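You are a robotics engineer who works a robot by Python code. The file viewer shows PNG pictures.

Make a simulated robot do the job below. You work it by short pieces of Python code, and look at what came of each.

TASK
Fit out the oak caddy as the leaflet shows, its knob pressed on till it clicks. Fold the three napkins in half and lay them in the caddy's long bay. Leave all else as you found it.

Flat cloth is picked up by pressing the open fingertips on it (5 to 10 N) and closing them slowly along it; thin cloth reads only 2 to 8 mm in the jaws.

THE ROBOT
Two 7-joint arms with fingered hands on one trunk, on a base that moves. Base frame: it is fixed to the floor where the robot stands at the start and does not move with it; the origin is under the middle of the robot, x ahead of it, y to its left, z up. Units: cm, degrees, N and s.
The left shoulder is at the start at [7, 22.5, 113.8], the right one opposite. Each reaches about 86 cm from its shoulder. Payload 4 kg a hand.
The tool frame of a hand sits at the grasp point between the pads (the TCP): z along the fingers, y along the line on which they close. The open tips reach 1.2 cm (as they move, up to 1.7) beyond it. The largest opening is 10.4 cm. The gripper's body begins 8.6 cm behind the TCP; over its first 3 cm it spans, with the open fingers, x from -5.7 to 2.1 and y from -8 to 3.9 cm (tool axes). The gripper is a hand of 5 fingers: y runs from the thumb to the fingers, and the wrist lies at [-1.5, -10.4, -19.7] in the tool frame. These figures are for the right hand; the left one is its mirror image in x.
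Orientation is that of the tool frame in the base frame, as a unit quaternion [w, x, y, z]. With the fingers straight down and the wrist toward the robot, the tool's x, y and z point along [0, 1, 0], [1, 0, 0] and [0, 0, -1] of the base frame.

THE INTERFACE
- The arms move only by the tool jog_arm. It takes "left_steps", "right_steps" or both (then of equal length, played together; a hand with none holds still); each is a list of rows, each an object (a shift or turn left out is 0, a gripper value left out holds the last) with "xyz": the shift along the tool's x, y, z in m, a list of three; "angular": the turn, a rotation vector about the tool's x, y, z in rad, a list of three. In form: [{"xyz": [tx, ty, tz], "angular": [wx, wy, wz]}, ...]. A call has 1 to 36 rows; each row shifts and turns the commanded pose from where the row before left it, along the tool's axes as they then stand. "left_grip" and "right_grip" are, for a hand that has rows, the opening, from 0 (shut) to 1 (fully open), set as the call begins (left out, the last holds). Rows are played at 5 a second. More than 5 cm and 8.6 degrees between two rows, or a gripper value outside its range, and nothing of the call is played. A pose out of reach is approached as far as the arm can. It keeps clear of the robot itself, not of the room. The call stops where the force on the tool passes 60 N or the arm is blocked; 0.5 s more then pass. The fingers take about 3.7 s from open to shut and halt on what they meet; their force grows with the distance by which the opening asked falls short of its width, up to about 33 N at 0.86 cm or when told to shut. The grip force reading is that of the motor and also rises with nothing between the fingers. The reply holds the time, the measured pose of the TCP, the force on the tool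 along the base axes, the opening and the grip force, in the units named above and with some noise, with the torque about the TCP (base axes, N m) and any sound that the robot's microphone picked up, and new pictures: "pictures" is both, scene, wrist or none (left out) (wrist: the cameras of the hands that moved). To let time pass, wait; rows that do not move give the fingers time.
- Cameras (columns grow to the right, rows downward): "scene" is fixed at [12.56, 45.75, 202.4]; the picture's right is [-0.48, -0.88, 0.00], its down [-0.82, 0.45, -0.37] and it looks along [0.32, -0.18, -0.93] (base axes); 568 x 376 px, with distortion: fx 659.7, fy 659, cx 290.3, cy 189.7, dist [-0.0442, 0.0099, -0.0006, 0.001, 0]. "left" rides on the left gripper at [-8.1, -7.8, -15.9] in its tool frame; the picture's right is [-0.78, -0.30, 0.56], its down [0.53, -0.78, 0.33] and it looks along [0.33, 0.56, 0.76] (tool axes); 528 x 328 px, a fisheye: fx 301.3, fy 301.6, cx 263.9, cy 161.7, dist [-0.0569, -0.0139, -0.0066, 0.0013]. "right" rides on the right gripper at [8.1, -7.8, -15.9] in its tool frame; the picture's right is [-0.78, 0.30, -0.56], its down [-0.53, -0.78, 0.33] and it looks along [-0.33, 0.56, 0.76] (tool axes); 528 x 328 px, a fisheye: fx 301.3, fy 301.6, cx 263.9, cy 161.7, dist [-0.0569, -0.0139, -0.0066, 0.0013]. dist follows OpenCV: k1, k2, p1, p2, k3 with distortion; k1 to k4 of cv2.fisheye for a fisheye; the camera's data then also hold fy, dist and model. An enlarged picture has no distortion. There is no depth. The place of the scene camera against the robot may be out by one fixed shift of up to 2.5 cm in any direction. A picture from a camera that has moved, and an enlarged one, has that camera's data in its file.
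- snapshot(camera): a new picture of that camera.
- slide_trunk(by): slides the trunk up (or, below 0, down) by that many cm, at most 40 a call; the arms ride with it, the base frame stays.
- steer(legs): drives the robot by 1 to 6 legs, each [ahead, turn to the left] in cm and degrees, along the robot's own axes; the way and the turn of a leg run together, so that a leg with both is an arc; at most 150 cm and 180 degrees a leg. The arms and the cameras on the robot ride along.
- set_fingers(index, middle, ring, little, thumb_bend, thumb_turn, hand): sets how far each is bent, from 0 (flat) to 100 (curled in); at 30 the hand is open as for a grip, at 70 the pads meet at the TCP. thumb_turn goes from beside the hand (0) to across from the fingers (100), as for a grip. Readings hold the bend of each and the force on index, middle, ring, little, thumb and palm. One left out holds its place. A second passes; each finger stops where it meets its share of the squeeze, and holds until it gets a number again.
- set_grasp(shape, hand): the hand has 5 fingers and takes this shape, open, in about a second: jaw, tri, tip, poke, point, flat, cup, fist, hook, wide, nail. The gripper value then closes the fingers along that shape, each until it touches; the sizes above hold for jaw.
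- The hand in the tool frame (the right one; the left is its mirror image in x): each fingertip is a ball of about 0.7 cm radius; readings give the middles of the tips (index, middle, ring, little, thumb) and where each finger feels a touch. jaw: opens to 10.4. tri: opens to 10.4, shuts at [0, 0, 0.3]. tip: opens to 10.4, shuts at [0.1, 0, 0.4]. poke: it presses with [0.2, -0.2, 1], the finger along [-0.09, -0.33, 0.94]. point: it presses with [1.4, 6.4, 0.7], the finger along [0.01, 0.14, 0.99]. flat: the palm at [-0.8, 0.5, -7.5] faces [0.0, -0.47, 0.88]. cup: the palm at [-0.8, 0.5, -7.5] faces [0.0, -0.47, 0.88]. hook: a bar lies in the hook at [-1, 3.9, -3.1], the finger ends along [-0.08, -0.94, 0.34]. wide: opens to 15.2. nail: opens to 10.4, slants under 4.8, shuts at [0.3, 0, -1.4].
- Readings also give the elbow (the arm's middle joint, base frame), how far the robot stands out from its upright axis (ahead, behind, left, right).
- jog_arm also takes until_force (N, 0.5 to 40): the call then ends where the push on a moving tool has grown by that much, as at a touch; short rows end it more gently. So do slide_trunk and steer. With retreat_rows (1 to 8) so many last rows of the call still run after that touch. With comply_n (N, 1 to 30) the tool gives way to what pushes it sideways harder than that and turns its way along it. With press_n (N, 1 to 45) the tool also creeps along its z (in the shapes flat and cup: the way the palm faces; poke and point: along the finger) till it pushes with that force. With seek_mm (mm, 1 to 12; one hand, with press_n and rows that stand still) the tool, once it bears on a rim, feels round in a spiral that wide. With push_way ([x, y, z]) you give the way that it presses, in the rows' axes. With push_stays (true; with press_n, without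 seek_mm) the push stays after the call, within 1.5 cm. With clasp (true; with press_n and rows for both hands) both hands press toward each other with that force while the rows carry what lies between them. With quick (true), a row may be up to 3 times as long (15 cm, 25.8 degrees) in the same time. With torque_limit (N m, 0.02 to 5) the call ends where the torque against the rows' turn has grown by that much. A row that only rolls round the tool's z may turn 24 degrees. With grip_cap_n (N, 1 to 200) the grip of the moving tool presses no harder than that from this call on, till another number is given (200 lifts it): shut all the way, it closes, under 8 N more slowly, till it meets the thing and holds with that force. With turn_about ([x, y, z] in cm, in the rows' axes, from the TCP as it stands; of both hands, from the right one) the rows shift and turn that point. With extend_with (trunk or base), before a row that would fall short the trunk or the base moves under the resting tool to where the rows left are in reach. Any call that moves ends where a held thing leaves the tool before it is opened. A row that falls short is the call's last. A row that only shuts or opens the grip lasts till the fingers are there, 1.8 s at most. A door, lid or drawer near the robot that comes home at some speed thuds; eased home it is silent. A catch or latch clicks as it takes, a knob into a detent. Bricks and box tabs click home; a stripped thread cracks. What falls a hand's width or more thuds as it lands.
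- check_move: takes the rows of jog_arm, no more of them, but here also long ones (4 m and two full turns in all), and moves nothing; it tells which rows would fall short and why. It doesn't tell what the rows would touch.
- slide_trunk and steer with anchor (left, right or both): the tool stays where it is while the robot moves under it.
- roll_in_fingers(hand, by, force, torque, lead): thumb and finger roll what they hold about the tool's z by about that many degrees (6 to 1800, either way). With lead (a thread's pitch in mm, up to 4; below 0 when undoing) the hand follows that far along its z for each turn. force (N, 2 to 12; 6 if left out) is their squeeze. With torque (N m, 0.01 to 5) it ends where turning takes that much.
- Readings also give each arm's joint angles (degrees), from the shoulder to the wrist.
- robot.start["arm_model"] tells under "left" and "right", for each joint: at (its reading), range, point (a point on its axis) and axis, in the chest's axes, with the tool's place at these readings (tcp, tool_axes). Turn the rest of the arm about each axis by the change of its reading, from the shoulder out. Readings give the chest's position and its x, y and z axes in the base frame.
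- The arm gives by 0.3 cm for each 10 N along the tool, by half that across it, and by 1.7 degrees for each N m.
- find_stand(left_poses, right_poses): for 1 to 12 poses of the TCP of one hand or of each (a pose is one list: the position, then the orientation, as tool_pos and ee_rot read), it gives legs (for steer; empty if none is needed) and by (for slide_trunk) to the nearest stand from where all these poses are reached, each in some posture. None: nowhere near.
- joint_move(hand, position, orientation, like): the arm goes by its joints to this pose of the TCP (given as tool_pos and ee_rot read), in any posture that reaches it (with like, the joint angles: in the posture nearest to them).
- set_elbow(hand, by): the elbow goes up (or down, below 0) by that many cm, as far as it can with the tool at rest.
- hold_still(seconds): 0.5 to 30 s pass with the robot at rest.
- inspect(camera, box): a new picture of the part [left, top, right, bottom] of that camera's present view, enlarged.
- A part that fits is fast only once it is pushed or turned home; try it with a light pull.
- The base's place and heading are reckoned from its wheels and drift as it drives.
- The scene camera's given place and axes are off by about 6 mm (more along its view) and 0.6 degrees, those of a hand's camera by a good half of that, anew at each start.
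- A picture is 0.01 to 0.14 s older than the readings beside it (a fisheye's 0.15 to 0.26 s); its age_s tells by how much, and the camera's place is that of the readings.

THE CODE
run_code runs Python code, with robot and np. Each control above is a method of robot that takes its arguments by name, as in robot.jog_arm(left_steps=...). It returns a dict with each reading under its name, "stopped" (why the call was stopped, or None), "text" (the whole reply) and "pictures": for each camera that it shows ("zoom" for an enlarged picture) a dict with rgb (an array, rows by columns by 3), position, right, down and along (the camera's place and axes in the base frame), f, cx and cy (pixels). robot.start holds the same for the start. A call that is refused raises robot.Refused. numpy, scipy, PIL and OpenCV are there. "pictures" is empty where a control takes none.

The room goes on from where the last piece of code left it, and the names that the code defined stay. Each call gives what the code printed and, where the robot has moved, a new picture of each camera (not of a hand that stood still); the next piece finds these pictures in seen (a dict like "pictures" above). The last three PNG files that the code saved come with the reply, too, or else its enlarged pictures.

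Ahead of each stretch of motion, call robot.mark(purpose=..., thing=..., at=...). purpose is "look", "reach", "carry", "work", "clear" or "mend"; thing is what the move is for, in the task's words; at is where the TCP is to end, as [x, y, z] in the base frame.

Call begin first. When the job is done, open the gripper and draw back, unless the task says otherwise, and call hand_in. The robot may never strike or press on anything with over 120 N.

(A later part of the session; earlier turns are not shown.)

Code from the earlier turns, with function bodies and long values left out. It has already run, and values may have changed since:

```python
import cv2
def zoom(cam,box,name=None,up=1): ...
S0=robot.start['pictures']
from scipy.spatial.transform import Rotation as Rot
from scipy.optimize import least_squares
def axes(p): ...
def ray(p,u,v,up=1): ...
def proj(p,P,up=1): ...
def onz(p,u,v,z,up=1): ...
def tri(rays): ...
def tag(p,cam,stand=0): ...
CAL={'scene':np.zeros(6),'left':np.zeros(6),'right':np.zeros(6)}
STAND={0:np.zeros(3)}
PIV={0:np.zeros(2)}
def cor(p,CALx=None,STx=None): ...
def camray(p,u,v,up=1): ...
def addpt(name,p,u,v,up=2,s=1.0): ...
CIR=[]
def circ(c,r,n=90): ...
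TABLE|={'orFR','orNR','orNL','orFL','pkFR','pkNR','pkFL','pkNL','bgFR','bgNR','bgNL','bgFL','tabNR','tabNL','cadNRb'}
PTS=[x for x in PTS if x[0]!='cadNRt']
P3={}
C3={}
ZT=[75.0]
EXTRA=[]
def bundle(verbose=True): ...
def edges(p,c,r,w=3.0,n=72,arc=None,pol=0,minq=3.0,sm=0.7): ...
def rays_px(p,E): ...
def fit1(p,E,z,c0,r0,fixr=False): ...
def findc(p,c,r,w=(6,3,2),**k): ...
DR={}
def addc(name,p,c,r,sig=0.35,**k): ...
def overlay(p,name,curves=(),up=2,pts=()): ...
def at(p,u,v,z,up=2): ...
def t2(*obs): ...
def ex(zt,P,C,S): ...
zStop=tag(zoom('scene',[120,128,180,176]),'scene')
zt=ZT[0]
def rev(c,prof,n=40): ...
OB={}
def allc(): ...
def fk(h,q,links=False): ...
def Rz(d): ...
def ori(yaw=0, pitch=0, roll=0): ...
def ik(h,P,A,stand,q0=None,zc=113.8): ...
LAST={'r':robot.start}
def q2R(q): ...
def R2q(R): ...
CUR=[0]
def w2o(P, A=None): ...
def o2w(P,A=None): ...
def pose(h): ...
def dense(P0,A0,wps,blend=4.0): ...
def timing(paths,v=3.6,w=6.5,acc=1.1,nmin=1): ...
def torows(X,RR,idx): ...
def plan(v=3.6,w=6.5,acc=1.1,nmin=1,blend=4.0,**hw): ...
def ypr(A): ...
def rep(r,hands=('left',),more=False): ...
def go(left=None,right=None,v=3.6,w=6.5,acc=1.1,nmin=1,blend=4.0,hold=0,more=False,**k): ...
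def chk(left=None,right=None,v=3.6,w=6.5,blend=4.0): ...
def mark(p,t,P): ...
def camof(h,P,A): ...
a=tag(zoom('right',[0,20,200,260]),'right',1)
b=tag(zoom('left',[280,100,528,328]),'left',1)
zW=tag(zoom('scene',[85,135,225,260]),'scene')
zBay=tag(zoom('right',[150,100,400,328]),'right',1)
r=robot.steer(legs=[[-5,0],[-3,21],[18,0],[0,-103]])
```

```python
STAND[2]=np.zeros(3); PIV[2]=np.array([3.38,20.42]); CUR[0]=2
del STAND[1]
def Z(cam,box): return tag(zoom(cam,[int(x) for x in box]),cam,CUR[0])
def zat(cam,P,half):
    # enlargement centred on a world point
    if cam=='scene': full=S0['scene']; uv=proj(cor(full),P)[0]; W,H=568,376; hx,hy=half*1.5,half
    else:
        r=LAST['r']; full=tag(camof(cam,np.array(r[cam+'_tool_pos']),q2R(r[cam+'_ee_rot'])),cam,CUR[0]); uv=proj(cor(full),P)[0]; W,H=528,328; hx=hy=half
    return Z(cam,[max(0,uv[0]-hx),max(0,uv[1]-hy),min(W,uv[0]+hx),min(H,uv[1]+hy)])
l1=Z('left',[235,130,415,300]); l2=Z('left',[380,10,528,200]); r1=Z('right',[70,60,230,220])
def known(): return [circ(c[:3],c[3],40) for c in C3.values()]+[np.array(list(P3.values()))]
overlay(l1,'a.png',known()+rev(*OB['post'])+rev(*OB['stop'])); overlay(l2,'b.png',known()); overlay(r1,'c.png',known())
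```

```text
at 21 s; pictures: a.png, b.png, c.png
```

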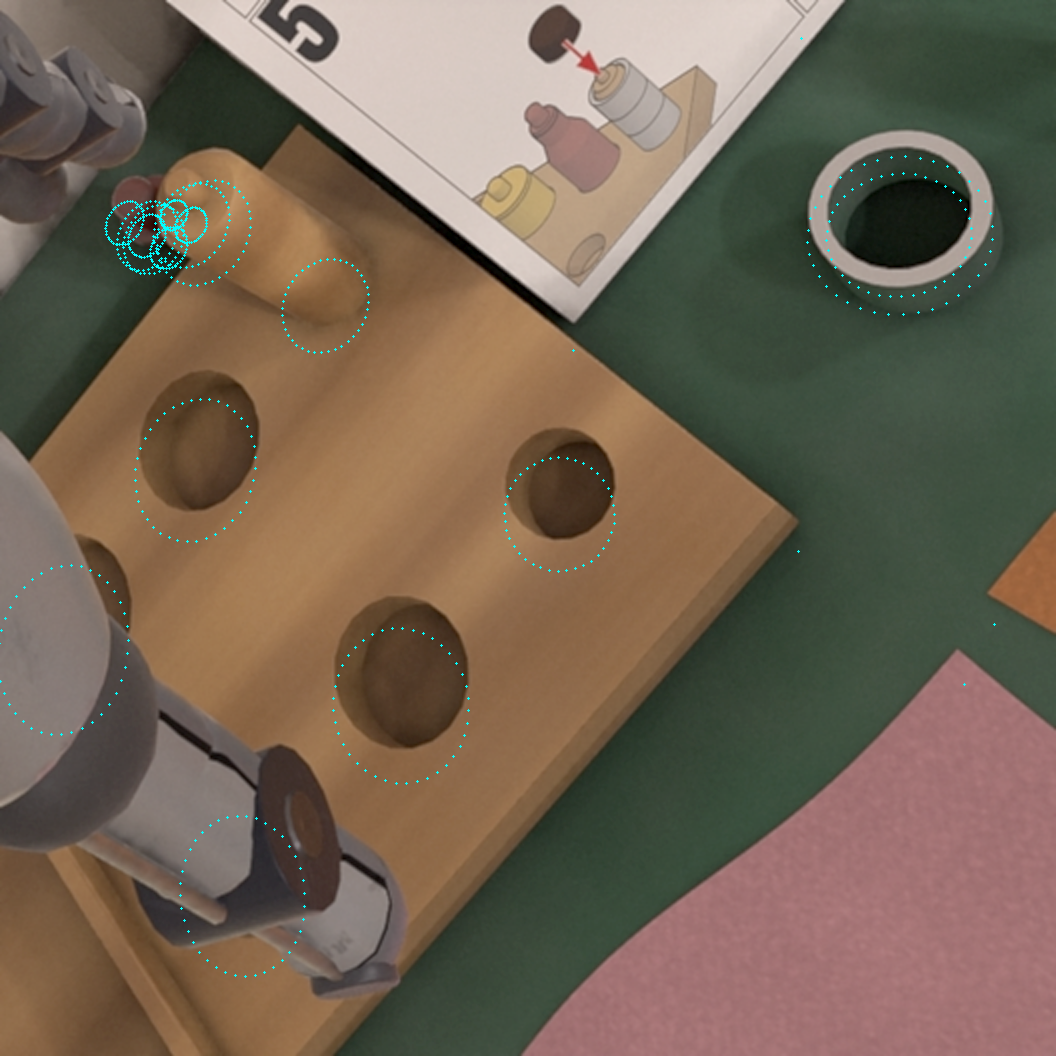

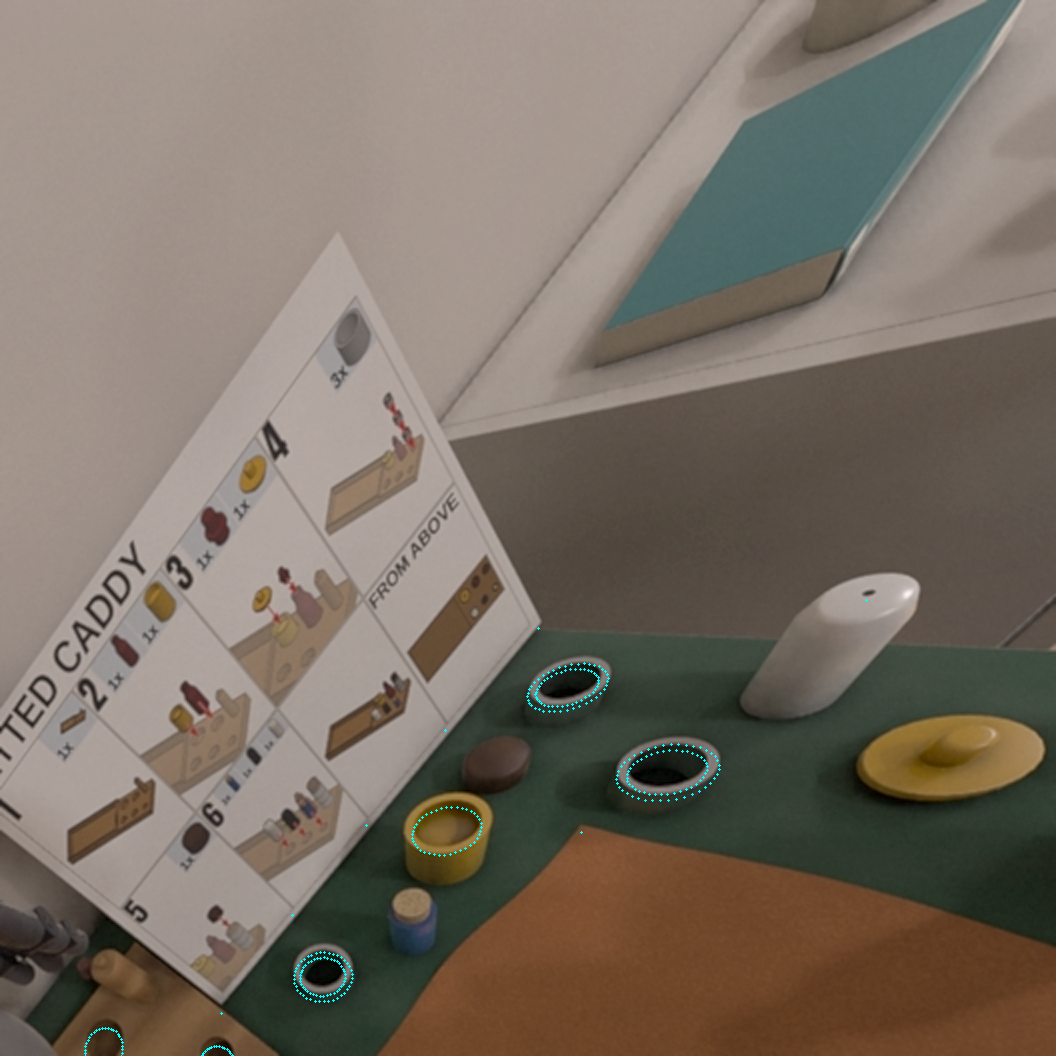

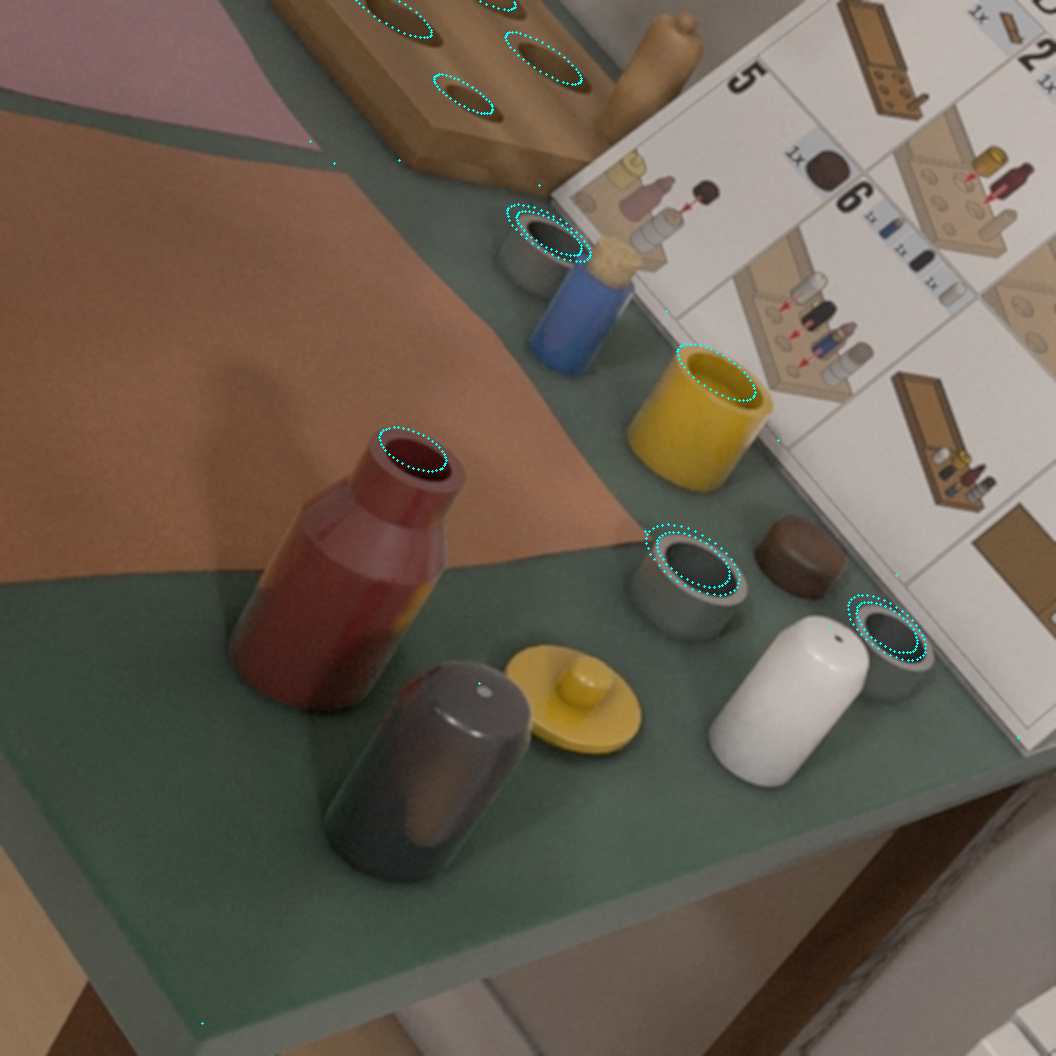

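```python
addpt('lfL',l1,576,323);addpt('cadNRb',l1,799,521);addpt('orFL',l1,987,593);addpt('pkFR',l1,957,649)
addpt('cadFRt',l1,300,124);addpt('cadFRt',zStop,819,194)
addpt('whole',l2,869,593);addpt('orFR',l2,582,825);addpt('lfR',l2,540,623);addpt('lfL',l2,222,1005)
addpt('whole',r1,839,638);addpt('bhole',r1,484,691);addpt('orFL',r1,347,173);addpt('pkFR',r1,322,150);addpt('lfR',r1,1026,755,2,2)
addpt('orFL',zW,1029,562);addpt('pkFR',zW,997,593);addpt('cadNRb',zW,925,487);addpt('lfL',zW,815,289)
import inspect as _i
src=None
def bundle(verbose=True):
    names=sorted({x[0] for x in PTS}); cn=sorted({x[0] for x in CIR}); sts=[s for s in STAND if s!=0]
    for n in names:
        if n not in P3:
            rs=[]
            for x in PTS:
                if x[0]==n:
                    q=cor(x[1]); rs.append((q['position'],axes(q)@x[2]))
            if n in TABLE: o,d=rs[0]; P3[n]=o+d*(ZT[0]-o[2])/d[2]
            else: P3[n]=tri(rs)[0]
    # each hand pose may be off a little (told pose vs true pose)
    key=lambda p:(p['cam'],)+tuple(np.round(np.array(p['position'])/0.3).astype(int)) if 'key' not in p else p['key']
    keys=[]; 
    for x in PTS+CIR:
        p=x[1]
        if p['cam']!='scene':
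            for k,pos,cam in keys:
                if cam==p['cam'] and np.linalg.norm(pos-p['position'])<0.3: p['key']=k; break
            else: p['key']=len(keys); keys.append((len(keys),np.array(p['position']),p['cam']))
    nk=len(keys)
    x0=np.concatenate([CAL['scene'],CAL['left'],CAL['right'],ZT]+[STAND[s] for s in sts]+[P3[n] for n in names]+[C3[n] for n in cn]+[np.zeros(6*nk)])
    def unpack(x):
        C={'scene':x[:6],'left':x[6:12],'right':x[12:18]}; zt=x[18]; i=19; S={0:np.zeros(3)}
        for s in sts: S[s]=x[i:i+3]; i+=3
        P={}
        for n in names: P[n]=x[i:i+3]; i+=3
        Cc={}
        for n in cn: Cc[n]=x[i:i+4]; i+=4
        return C,zt,S,P,Cc,x[i:].reshape(-1,6)
    def res(x,det=False):
        C,zt,S,P,Cc,K=unpack(x); out=[]; D=[]
        out.append(C['scene'][:3]/1.5); out.append(C['scene'][3:]/np.radians(0.4))
        for k in('left','right'): out.append(C[k][:3]/np.array([0.2,0.2,0.5])); out.append(C[k][3:]/np.radians(0.25))
        for s in sts: out.append(S[s]/np.array([2,2,0.03]))
        out.append((K/np.array([.05,.05,.05,.001,.001,.001])).ravel())
        cache={}
        def g(p):
            if id(p) not in cache:
                q=cor(p,C,S); o,A=q['position'],axes(q)
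                if p['cam']!='scene': k=K[p['key']]; o=o+k[:3]; A=Rot.from_rotvec(k[3:]).as_matrix()@A
                cache[id(p)]=(o,A)
            return cache[id(p)]
        for n,p,d,sig in PTS:
            o,A=g(p); v=A.T@(P[n]-o); v/=np.linalg.norm(v); e=(v-d)/sig; out.append(e); D.append((n,p['cam'],np.linalg.norm(e)))
        for n in names:
            if n in TABLE: out.append([(P[n][2]-zt-(0.1 if n[:2] in('or','pk','bg') else 0))/0.08])
        for n,p,d0,du,dv,sig in CIR:
            o,A=g(p); c=Cc[n]
            def rho(d):
                w=d@A.T; X=o+w*((c[2]-o[2])/w[:,2])[:,None]; return np.hypot(X[:,0]-c[0],X[:,1]-c[1])
            r0=rho(d0); gr=np.hypot(rho(du)-r0,rho(dv)-r0); e=(r0-c[3])/gr
            out.append(e/sig*np.sqrt(6/len(e))); D.append((n,p['cam'],np.sqrt(np.mean(e**2))))
        for f in EXTRA: out.append(np.atleast_1d(f(zt,P,Cc,S)))
        if det: return D
        return np.concatenate(out)
    s=least_squares(res,x0,loss='soft_l1',f_scale=2,x_scale='jac',max_nfev=25)
    C,zt,S,P,Cc,K=unpack(s.x); CAL.update(C); ZT[0]=zt; STAND.update(S); P3.update(P); C3.update(Cc)
    if verbose:
        for k in CAL: print(k,CAL[k][:3],np.degrees(CAL[k][3:]))
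        print('zt',round(zt,3),'cost',round(s.cost,1),{k:(v[:2],round(np.degrees(v[2]),3)) for k,v in STAND.items() if k})
        print('bad',[(a,b,round(c,1)) for a,b,c in res(s.x,True) if c>1.5]); print('pose errs',np.abs(K[:,:3]).max(1),np.degrees(np.abs(K[:,3:]).max(1)))
    return s
s=bundle()
def addk(p,names,**k):
    for n in names:
        pol=-1 if n in('ringA','ringB','ringC') else 1
        addc(n,p,C3[n][:3],C3[n][3],pol=pol,**k)
addk(l1,['wBlack','wBlue','wBot','ringC','ringCi'],w=(4,2,2))
addk(zW,['wBlack','wBlue','wBot','wPot','wWhite'],w=(3,2))
addk(l2,['ringA','ringB','ringAi','ringBi'],w=(2,1.5))
addk(r1,['boti','ringB','ringBi'],w=(2,1.5))
s=bundle()
for n in C3: print(n,C3[n])
```

```text
scene [-1.31  0.02  0.09] [-0.27 -0.01  0.17]
left [-0.03 -0.06 -0.87] [ 0.07 -0.12 -0.13]
right [-0.09  0.06  0.39] [-0.11 -0.02 -0.04]
zt 75.086 cost 24.0 {2: (array([-0.33, -0.06]), np.float64(0.621))}
bad [('cadNRb', 'right', np.float64(1.7))]
pose errs [0.   0.01 0.02 0.  ] [0.01 0.01 0.01 0.  ]
wBlack left [62.93 49.77 77.88] 2.0 72
wBlue left [63.52 43.   77.88] 1.5 72
wBot left [72.69 50.42 77.88] 2.24 72
ringC left [62.55 31.89 77.51] 2.11 72
ringCi left [62.55 31.89 77.51] 1.65 72
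wBlack scene [62.97 49.78 77.88] 2.0 72
wBlue scene [63.56 43.   77.88] 1.51 72
wBot scene [72.75 50.42 77.88] 2.25 72
wPot scene [71.82 57.57 77.88] 2.6 72
wWhite scene [62.36 56.75 77.88] 2.0 72
ringA left [64.98  4.26 77.51] 2.12 72
ringB left [56.34  8.8  77.51] 2.12 72
ringAi left [64.98  4.25 77.51] 1.61 72
ringBi left [56.34  8.79 77.51] 1.62 72
boti right [39.59  6.79 84.39] 0.94 72
ringB right [56.3   8.79 77.51] 2.11 72
ringBi right [56.3   8.79 77.51] 1.62 72
scene [-1.43  0.21  0.27] [-0.18  0.05  0.22]
left [-0.01 -0.09 -0.8 ] [ 0.08 -0.08 -0.08]
right [-0.08  0.08  0.45] [-0.12 -0.05  0.01]
zt 75.06 cost 37.1 {2: (array([-0.32, -0.03]), np.float64(0.554))}
bad [('cadNRb', 'right', np.float64(1.7))]
pose errs [0.01 0.02 0.03 0.  ] [0.01 0.01 0.01 0.  ]
ringA [64.93  4.21 77.48  2.11]
ringB [56.31  8.76 77.48  2.11]
ringAi [64.93  4.21 77.48  1.64]
ringBi [56.31  8.76 77.48  1.65]
ringC [62.58 31.83 77.48  2.11]
ringCi [62.58 31.83 77.48  1.65]
poti [62.86 18.71 80.04  1.97]
boti [39.69  6.87 84.29  0.96]
wBlack [63.   49.71 77.84  2.  ]
wWhite [62.4  56.67 77.84  2.  ]
wPot [71.85 57.48 77.84  2.59]
wBot [72.77 50.34 77.84  2.25]
wBlue [63.58 42.94 77.84  1.5 ]
at 21 s; pictures: none, as the robot has not moved
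```

```python
zt=ZT[0]
OB['bot']=(C3['boti'][:2].copy(),[(2.1,zt),(2.1,zt+6.3),(1.35,zt+7.8),(1.35,zt+9.25)])
B=np.r_[C3['boti'][:2],0]
mark('reach','red bottle',B+[0,0,80.6])
r=rep(robot.set_grasp(shape='tri',hand='left'),more=True)
wp=[(B+[0,0,90],ori(-35))]
chk(left=wp+[(B+[0,0,80.6],None)])
```

```text
t=21.8 left [59.35 44.05 99.56] [-16.7  -0.2  -0. ] F [0.2, -0.2, 0.6] open 10.2 ff [0.1, 0.0, 0.0, 0.0, 0.1, 0.0] | stop: None
   tips [[-0.78, 5.78, 0.29], [0.96, 5.84, 0.36], [2.5, -0.77, -4.9], [3.7, -0.94, -5.57], [-0.02, -5.91, 0.21]] bend [31.0, 30.0, 92.0, 92.0, 30.0, 97.0] q [22.5, 67.8, 1.7, 120.6, 64.6, -89.7, 27.6] elb [31.9, 67.1, 103.1] chest [3.23, 20.41, 113.79]
   extra {'stops so far': 2}
18 rows: every row is in reach
left fingertips at the last pose, as now bent (base frame): [[44.2, 2.5, 80.3], [45.3, 3.8, 80.2], [40.7, 9.0, 85.5], [41.3, 10.1, 86.2], [35.1, 9.9, 80.4]]
at 22 s; pictures: scene
```

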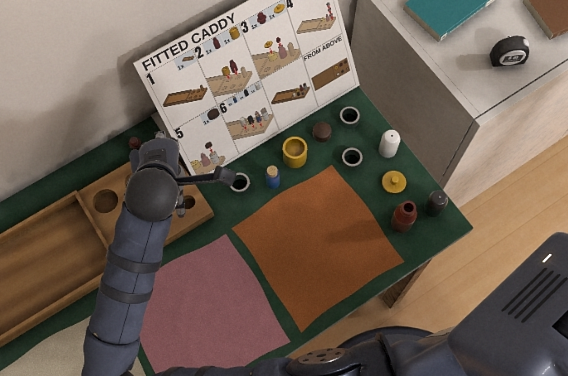

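```python
r=go(left=[(B+[0,0,89],ori(-35))],left_grip=0.66,more=True)
l3=zat('left',B+[0,0,82],110)
r3=zat('right',B+[0,0,88],90)
overlay(l3,'a.png',known()+rev(*OB['bot'])); overlay(r3,'b.png',known()+[np.array([pose('left')[0]+pose('left')[1]@np.array(t) for t in r['left_fingertips']])])
```

```text
t=25.5 left [39.79  6.81 88.98] [-34.8   0.3   0.4] F [1.2, -0.3, 1.7] open 6.7 ff [0.1, 0.0, 0.1, 0.0, 0.0, 0.0] | stop: None
   tips [[-0.89, 4.12, 0.44], [0.9, 4.15, 0.46], [2.51, -0.74, -5.5], [3.74, -0.76, -6.26], [0.04, -4.18, 0.31]] bend [44.0, 44.0, 95.0, 96.0, 44.0, 99.0] q [50.9, 15.4, -67.7, 129.8, 24.9, -108.9, 64.8] elb [43.1, 38.9, 94.0] chest [3.23, 20.39, 113.79]
   extra {"left joints allow a turn about the tool's z of": [250.0, -10.0], 'stops so far': 2}
at 25 s; pictures: scene, left, a.png, b.png
```

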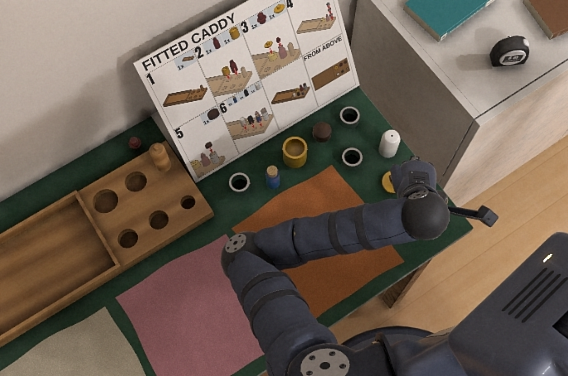

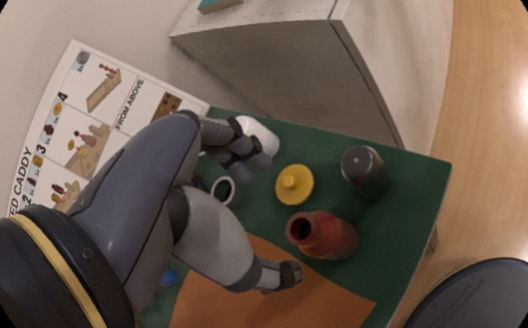

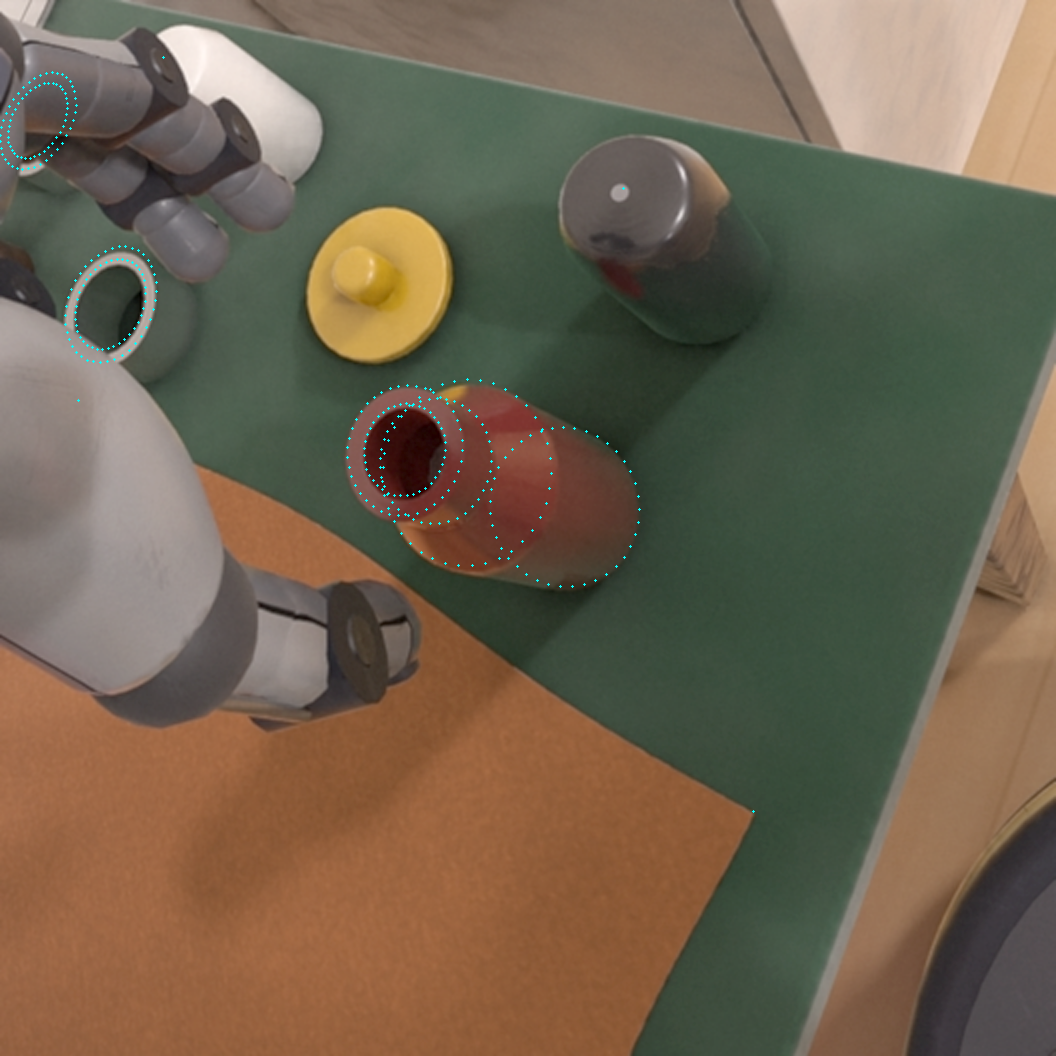

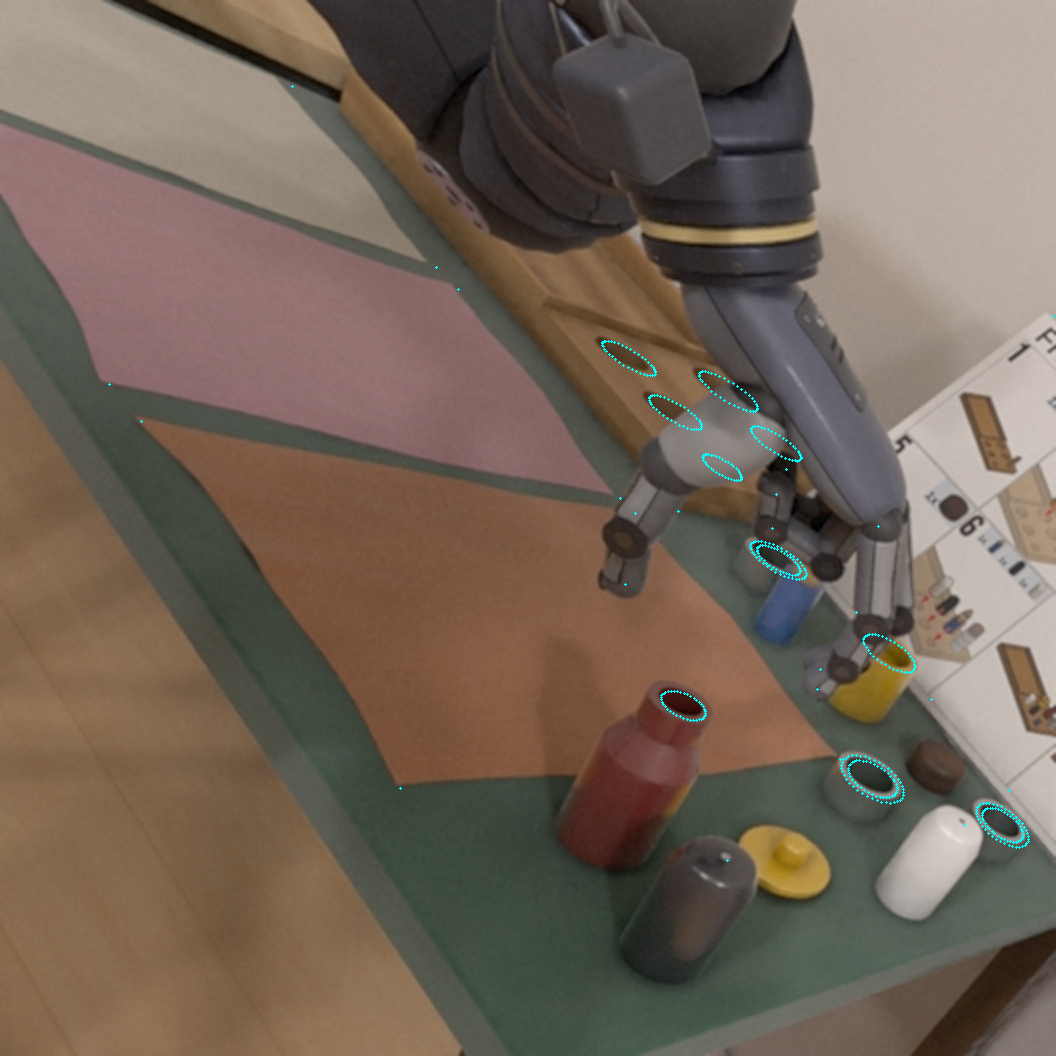

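```python
print(r1['position'],r3['position'],np.degrees(Rot.from_matrix(axes(r1).T@axes(r3)).as_rotvec()),r3['f'],r3['cx'],r3['cy'],r1['f'],r1['cx'],r1['cy'])
print(r['chest axes'],r['robot x, y, heading'],r['right_tool_pos'],r['right_ee_rot'])
addpt('bhole',l3,620,193); addpt('orNR',l3,754,812)
addk(l3,['boti'],w=(3,2))
l3b=zat('left',[56.3,8.8,77.5],30)
addk(l3b,['ringB','ringBi'],w=(14,5,3),arc=[(130,20)])
overlay(l3b,'a.png',known(),pts=DR[id(l3b)])
r1b=Z('right',[70,60,230,220]); overlay(r1b,'b.png',known())
print(r1b['position'],np.degrees(Rot.from_matrix(axes(r1).T@axes(r1b)).as_rotvec()))
```

```text
[ 10.85 -25.41 112.88] [ 10.89 -25.44 112.88] [-0.01 -0.06 -0.04] 490.1 610.2 424.2 732.3 610.7 336.2
[[0.9551, -0.2962, -0.0001], [0.2962, 0.9551, 0.0002], [0.0, -0.0002, 1.0]] [3.38, 20.42, -17.1] [27.5, -22.79, 102.92] [0.114, 0.425, 0.868, 0.231]
boti left [39.65  6.95 84.29] 0.95 72
ringB left [56.19  8.95 77.48] 2.09 49
ringBi left [56.19  8.94 77.48] 1.65 51
[ 10.89 -25.44 112.88] [-0.01 -0.06 -0.04]
at 25 s; pictures: a.png, b.png
```

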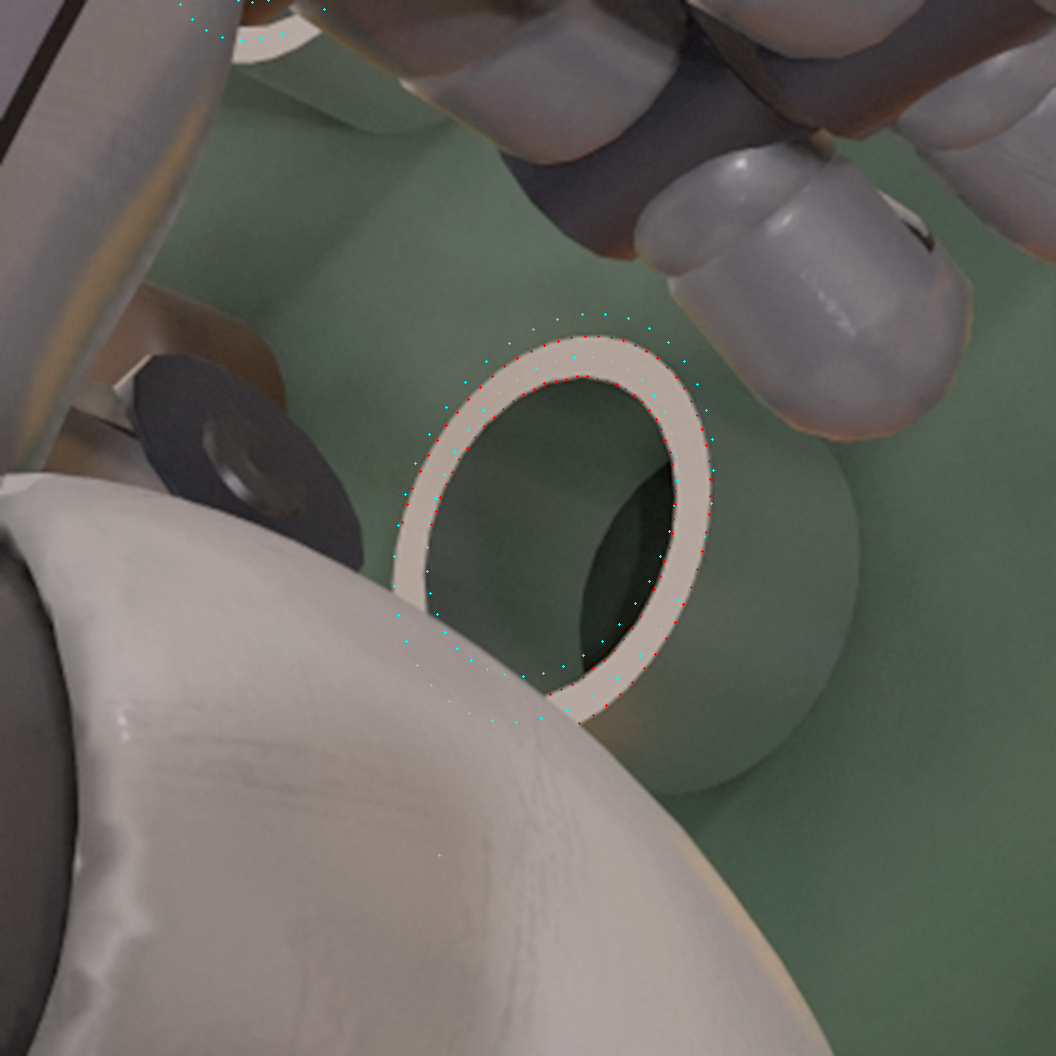

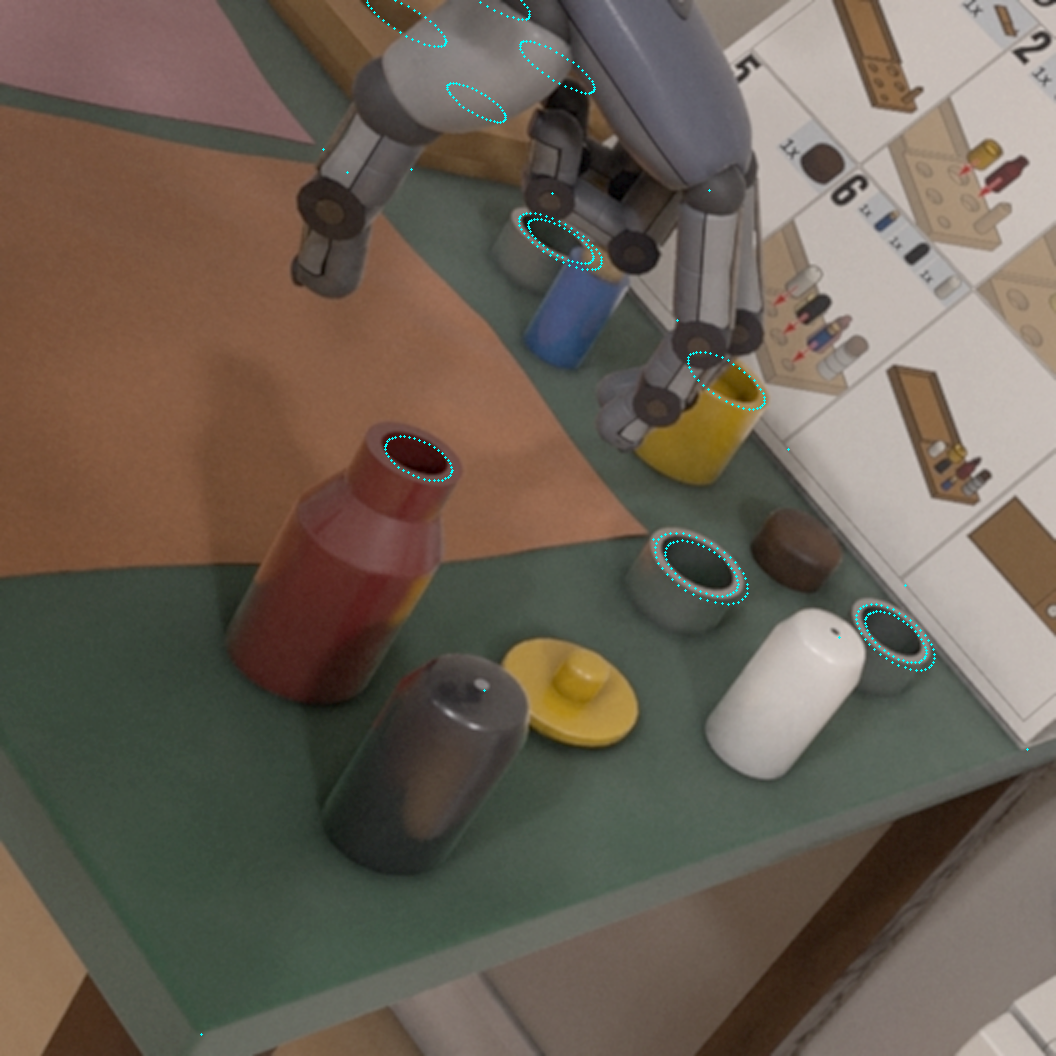

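```python
def newstand():
    k=max(STAND)+1; STAND[k]=STAND[CUR[0]].copy(); PIV[k]=PIV[CUR[0]].copy(); CUR[0]=k; return k
k=newstand()
for p in (l3,l3b,r1b,r3): p['stand']=k
addpt('whole',r1b,835,631);addpt('bhole',r1b,481,684);addpt('pkFR',r1b,314,142);addpt('lfR',r1b,1022,746,2,2)
addpt('orNR',r3,400,785);addpt('orNL',r3,136,416);addpt('pkNR',r3,102,380);addpt('pkFL',r3,451,283);addpt('bgFR',r3,428,263);addpt('orFR',r3,835,757,2,2)
addpt('orFR',r1b,650,535,2,2)
addk(r1b,['boti','ringB','ringBi'],w=(5,2,1.5))
# the right camera's own pose error is the same in stands 2 and 3
s=bundle()
for n in C3: print(n,C3[n])
print(pose('left')[0],ypr(pose('left')[1]))
```

```text
boti right [39.67  7.1  84.29] 0.94 72
ringB right [56.3   9.1  77.48] 2.12 72
ringBi right [56.29  9.1  77.48] 1.62 72
scene [-1.27  0.27 -0.05] [-0.17 -0.02  0.19]
left [-0.04 -0.02 -0.97] [ 0.08 -0.18 -0.12]
right [-0.03  0.13  0.35] [-0.05 -0.07 -0.01]
zt 75.122 cost 48.9 {2: (array([-0.33, -0.  ]), np.float64(0.538)), 3: (array([-0.24,  0.  ]), np.float64(0.16))}
bad [('cadNRb', 'right', np.float64(1.7))]
pose errs [0.02 0.03 0.02 0.01 0.02] [0.01 0.02 0.01 0.01 0.02]
ringA [64.9   4.22 77.52  2.11]
ringB [56.26  8.77 77.52  2.1 ]
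ringAi [64.9   4.22 77.52  1.65]
ringBi [56.26  8.76 77.52  1.65]
ringC [62.53 31.89 77.52  2.11]
ringCi [62.53 31.89 77.52  1.65]
poti [62.81 18.74 80.1   1.98]
boti [39.61  6.86 84.34  0.96]
wBlack [62.92 49.8  77.91  2.  ]
wWhite [62.32 56.78 77.91  2.01]
wPot [71.79 57.59 77.91  2.6 ]
wBot [72.72 50.44 77.91  2.25]
wBlue [63.51 43.02 77.91  1.5 ]
[39.78  6.59 88.98] [-35.2   0.3   0.4]
at 25 s; pictures: none, as the robot has not moved
```

```python
def plane(pts):
    P=np.array(pts); c=P.mean(0); n=np.linalg.svd(P-c)[2][2]; return c,n
LFc,LFn=plane([P3[k] for k in('lfL','lfR','lfTL','lfg1','lfg2','lfg3')]); print(LFc,LFn)
REF=[]
def gray(p): 
    g=cv2.cvtColor(p['rgb'],cv2.COLOR_RGB2GRAY).astype(np.float32); g=cv2.GaussianBlur(g,(0,0),0.8)
    m=cv2.GaussianBlur(g,(0,0),12); return np.clip(128+200*(g-m)/(m+15),0,255).astype(np.uint8)
def mkref():
    REF.clear()
    box=[185,15,305,135]; p=Z('right',box); q=cor(p); g=gray(p)
    f=cv2.goodFeaturesToTrack(g,150,0.08,12)[:,0]; X=[];U=[]
    for u,v in f:
        o,d=ray(q,u,v); P=o+d*((LFc-o)@LFn)/(d@LFn)
        if 0<P[1]<39 and 77<P[2]<100: X.append(P);U.append((u,v))
    REF.append((box,g,np.array(U,np.float32),np.array(X)))
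    box=[20,110,150,240]; p=Z('right',box); q=cor(p); g=gray(p)
    U=proj(q,[P3['orNR'],P3['tabNR']]); REF.append((box,g,np.array(U,np.float32),np.array([P3['orNR'],P3['tabNR']])))
    print([len(x[2]) for x in REF]); return p
def drift(quiet=False):
    obs=[]
    for box,g,U,X in REF:
        p=Z('right',box); V,st,er=cv2.calcOpticalFlowPyrLK(g,gray(p),U,None,winSize=(21,21),maxLevel=2)
        ok=(st[:,0]==1)&(er[:,0]<12); obs.append((p,V[ok],X[ok]))
    s0=STAND[CUR[0]].copy()
    def f(x):
        S=dict(STAND); S[CUR[0]]=x; o=[]
        for (p,V,X),wt in zip(obs,(0.4,2.0)):
            if len(V): o.append(wt*(proj(cor(p,None,S),X)-V).ravel())
        return np.concatenate(o+[(x[:2]-s0[:2])/0.06*0.5])
    s=least_squares(f,s0,loss='soft_l1',f_scale=0.5,x_scale=[1,1,0.01])
    d=s.x-s0
    if not quiet: print('drift',d[:2].round(3),round(np.degrees(d[2]),3),'n',[len(o[1]) for o in obs],'rms',np.sqrt(np.mean(s.fun**2)).round(2))
    if np.abs(d[:2]).max()>0.02 or abs(np.degrees(d[2]))>0.02: newstand(); STAND[CUR[0]]=s.x
p=mkref(); drift()
zt=ZT[0]
B=np.r_[C3['boti'][:2],0]
A=ori(-35); G=B+[0,0,80.5]-A@np.array([0.03,0,0])
mark('reach','red bottle',G)
r=go(left=[(G+[0,0,5],A),(G,A)],v=2.5,more=True); drift()
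l4=zat('left',B+[0,0,81],70); overlay(l4,'a.png',rev(B,OB['bot'][1]))
```

```text
[71.61 22.45 80.29] [ 0.86  0.07 -0.5 ]
[108, 2]
drift [0. 0.] -0.001 n [108, 2] rms 0.01
t=26.9 left [39.53  6.81 80.57] [-35.2  -0.2  -0.3] F [0.8, -0.4, 0.3] open 6.7 ff [0.0, 0.0, 0.1, 0.0, 0.1, 0.0] | stop: None
   tips [[-0.89, 4.12, 0.44], [0.9, 4.15, 0.46], [2.51, -0.74, -5.5], [3.74, -0.76, -6.26], [0.04, -4.18, 0.31]] bend [44.0, 44.0, 95.0, 96.0, 44.0, 99.0] q [43.6, 20.4, -75.6, 125.3, 15.5, -96.2, 66.0] elb [40.6, 42.5, 91.2] chest [3.23, 20.39, 113.75]
   extra {"left joints allow a turn about the tool's z of": [250.0, -20.0], 'stops so far': 2}
drift [0.02 0.03] -0.0 n [108, 2] rms 0.08
at 27 s; pictures: scene, left, a.png
```

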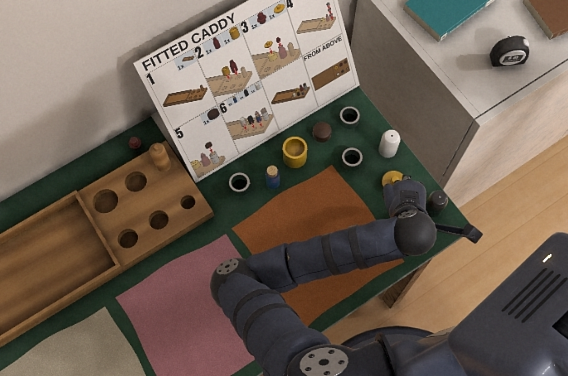

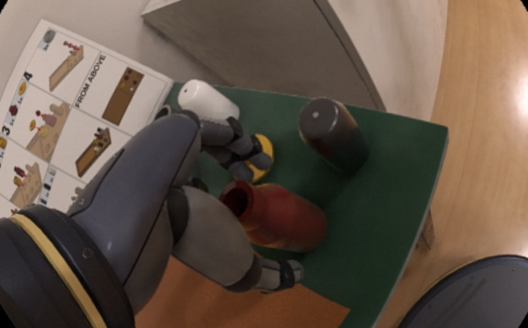

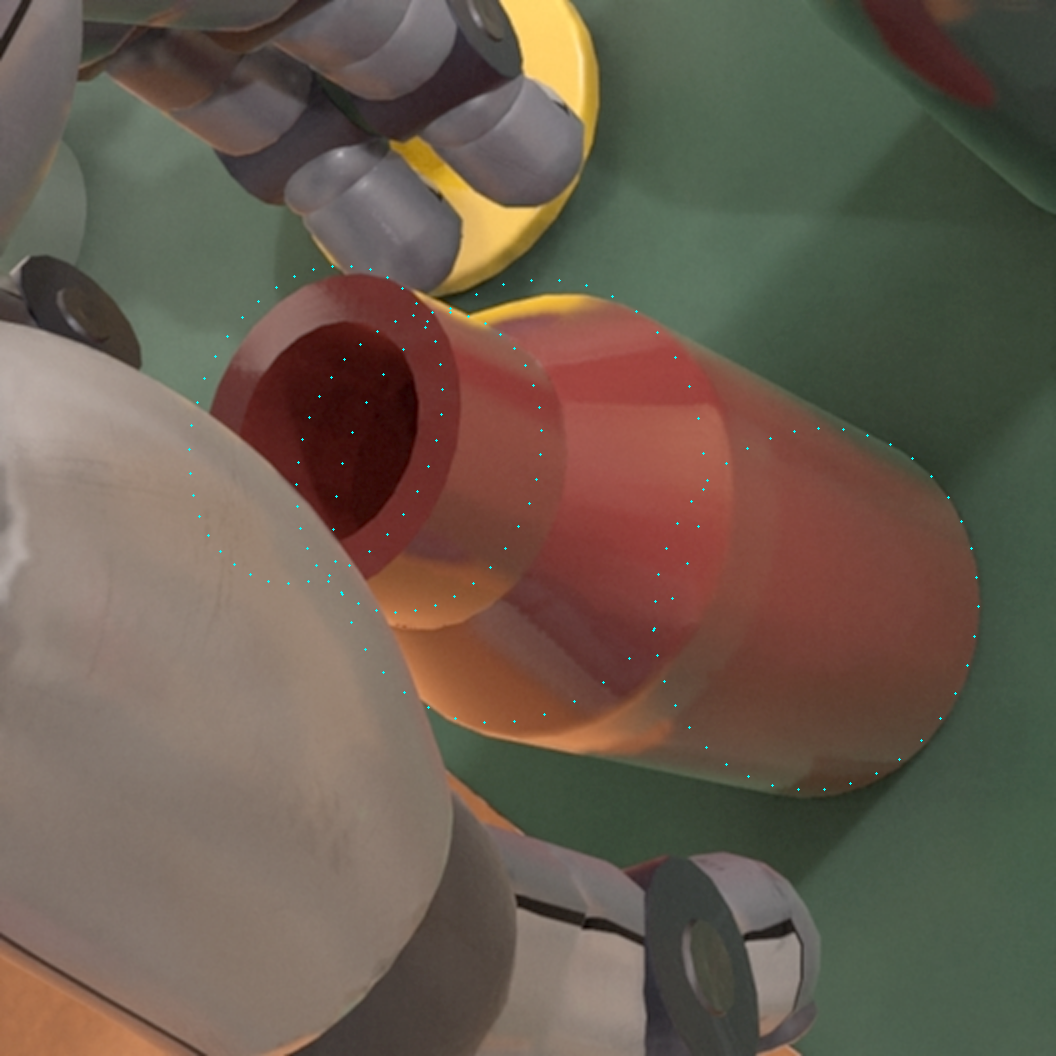

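```python
addk(l4,['boti'],w=(12,5,3),arc=[(200,60)])
l4b=zat('left',P3['bhole'],40); overlay(l4b,'b.png',known())
overlay(l4,'a.png',pts=DR[id(l4)])
# track the commanded pose (odometry frame)
CMD={'left':(np.array(r['left_tool_pos'])+[0,0.13,-0.05],w2o(G,A)[1]@Rot.from_rotvec([0.004,0,0]).as_matrix()*1 if False else q2R(r['left_ee_rot'])),'right':(np.array(r['right_tool_pos']),q2R(r['right_ee_rot']))}
def sync(h): r=LAST['r']; CMD[h]=(np.array(r[h+'_tool_pos'],float),q2R(r[h+'_ee_rot']))
def plan(v=3.6,w=6.5,acc=1.1,nmin=1,blend=4.0,meas=False,**hw):
    paths={h:dense(*(pose(h) if meas else o2w(*CMD[h])),wps,blend) for h,wps in hw.items()}
    idx=timing(list(paths.values()),v,w,acc,nmin)
    return {h+'_steps':torows(*paths[h],idx) for h in paths}
def adv(h,rows):
    P,A=CMD[h]
    for s in rows: P=P+A@np.array(s.get('xyz',[0,0,0]))*100; A=A@Rot.from_rotvec(s.get('angular',[0,0,0])).as_matrix()
    CMD[h]=(P,A)
def jog(more=False,**k):
    hs=[h for h in('left','right') if h+'_steps' in k]
    r=rep(robot.jog_arm(**k),hs,more)
    for h in hs:
        adv(h,k[h+'_steps'])
        if r['stopped'] or 'press_n' in k or 'comply_n' in k or np.linalg.norm(CMD[h][0]-r[h+'_tool_pos'])>0.6: sync(h)
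    return r
def go(left=None,right=None,v=3.6,w=6.5,acc=1.1,nmin=1,blend=4.0,hold=0,more=False,meas=False,**k):
    hw={h:x for h,x in(('left',left),('right',right)) if x is not None}
    st=plan(v,w,acc,nmin,blend,meas,**hw)
    for s in st.values(): s+=[{'xyz':[0,0,0]}]*hold
    return jog(more,**st,**k)
def chk(left=None,right=None,v=3.6,w=6.5,blend=4.0):
    hw={h:x for h,x in(('left',left),('right',right)) if x is not None}
    st=plan(v,w,1.1,1,blend,**hw); print(len(list(st.values())[0]),'rows:',robot.check_move(**st)['text'].split('\n')[0:-1])
ZR=[{'xyz':[0,0,0]}]
r=jog(True,left_steps=ZR,left_grip=0.0,grip_cap_n=12)
print(r['left_grip_force'])
```

```text
boti left [39.38  6.87 84.34] 0.95 37
t=29.0 left [39.54  6.83 80.49] [-35.2  -0.2  -0.3] F [0.9, -2.1, -0.7] open 3.5 ff [4.2, 4.8, 0.0, 0.0, 8.2, 0.0] | stop: None
   tips [[-0.8, 2.38, 0.39], [0.77, 2.48, 0.43], [2.54, -0.73, -6.06], [3.61, -0.77, -6.72], [0.0, -2.73, 0.29]] bend [57.0, 56.0, 98.0, 100.0, 56.0, 100.0] q [43.5, 20.4, -75.6, 125.2, 15.3, -96.1, 66.0] elb [40.6, 42.5, 91.2] chest [3.24, 20.39, 113.75]
   extra {'left_mean force': [1.01, -1.36, -0.5], 'left_touch': [[-0.64, 1.81, 0.36], [0.77, 2.03, 0.43], None, None, [0.07, -2.05, 0.32]], 'right_mean force': [-0.58, 0.41, -0.31], "left joints allow a turn about the tool's z of": [250.0, -20.0], 'stops so far': 2}
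9.3
at 29 s; pictures: scene, left, b.png, a.png
```

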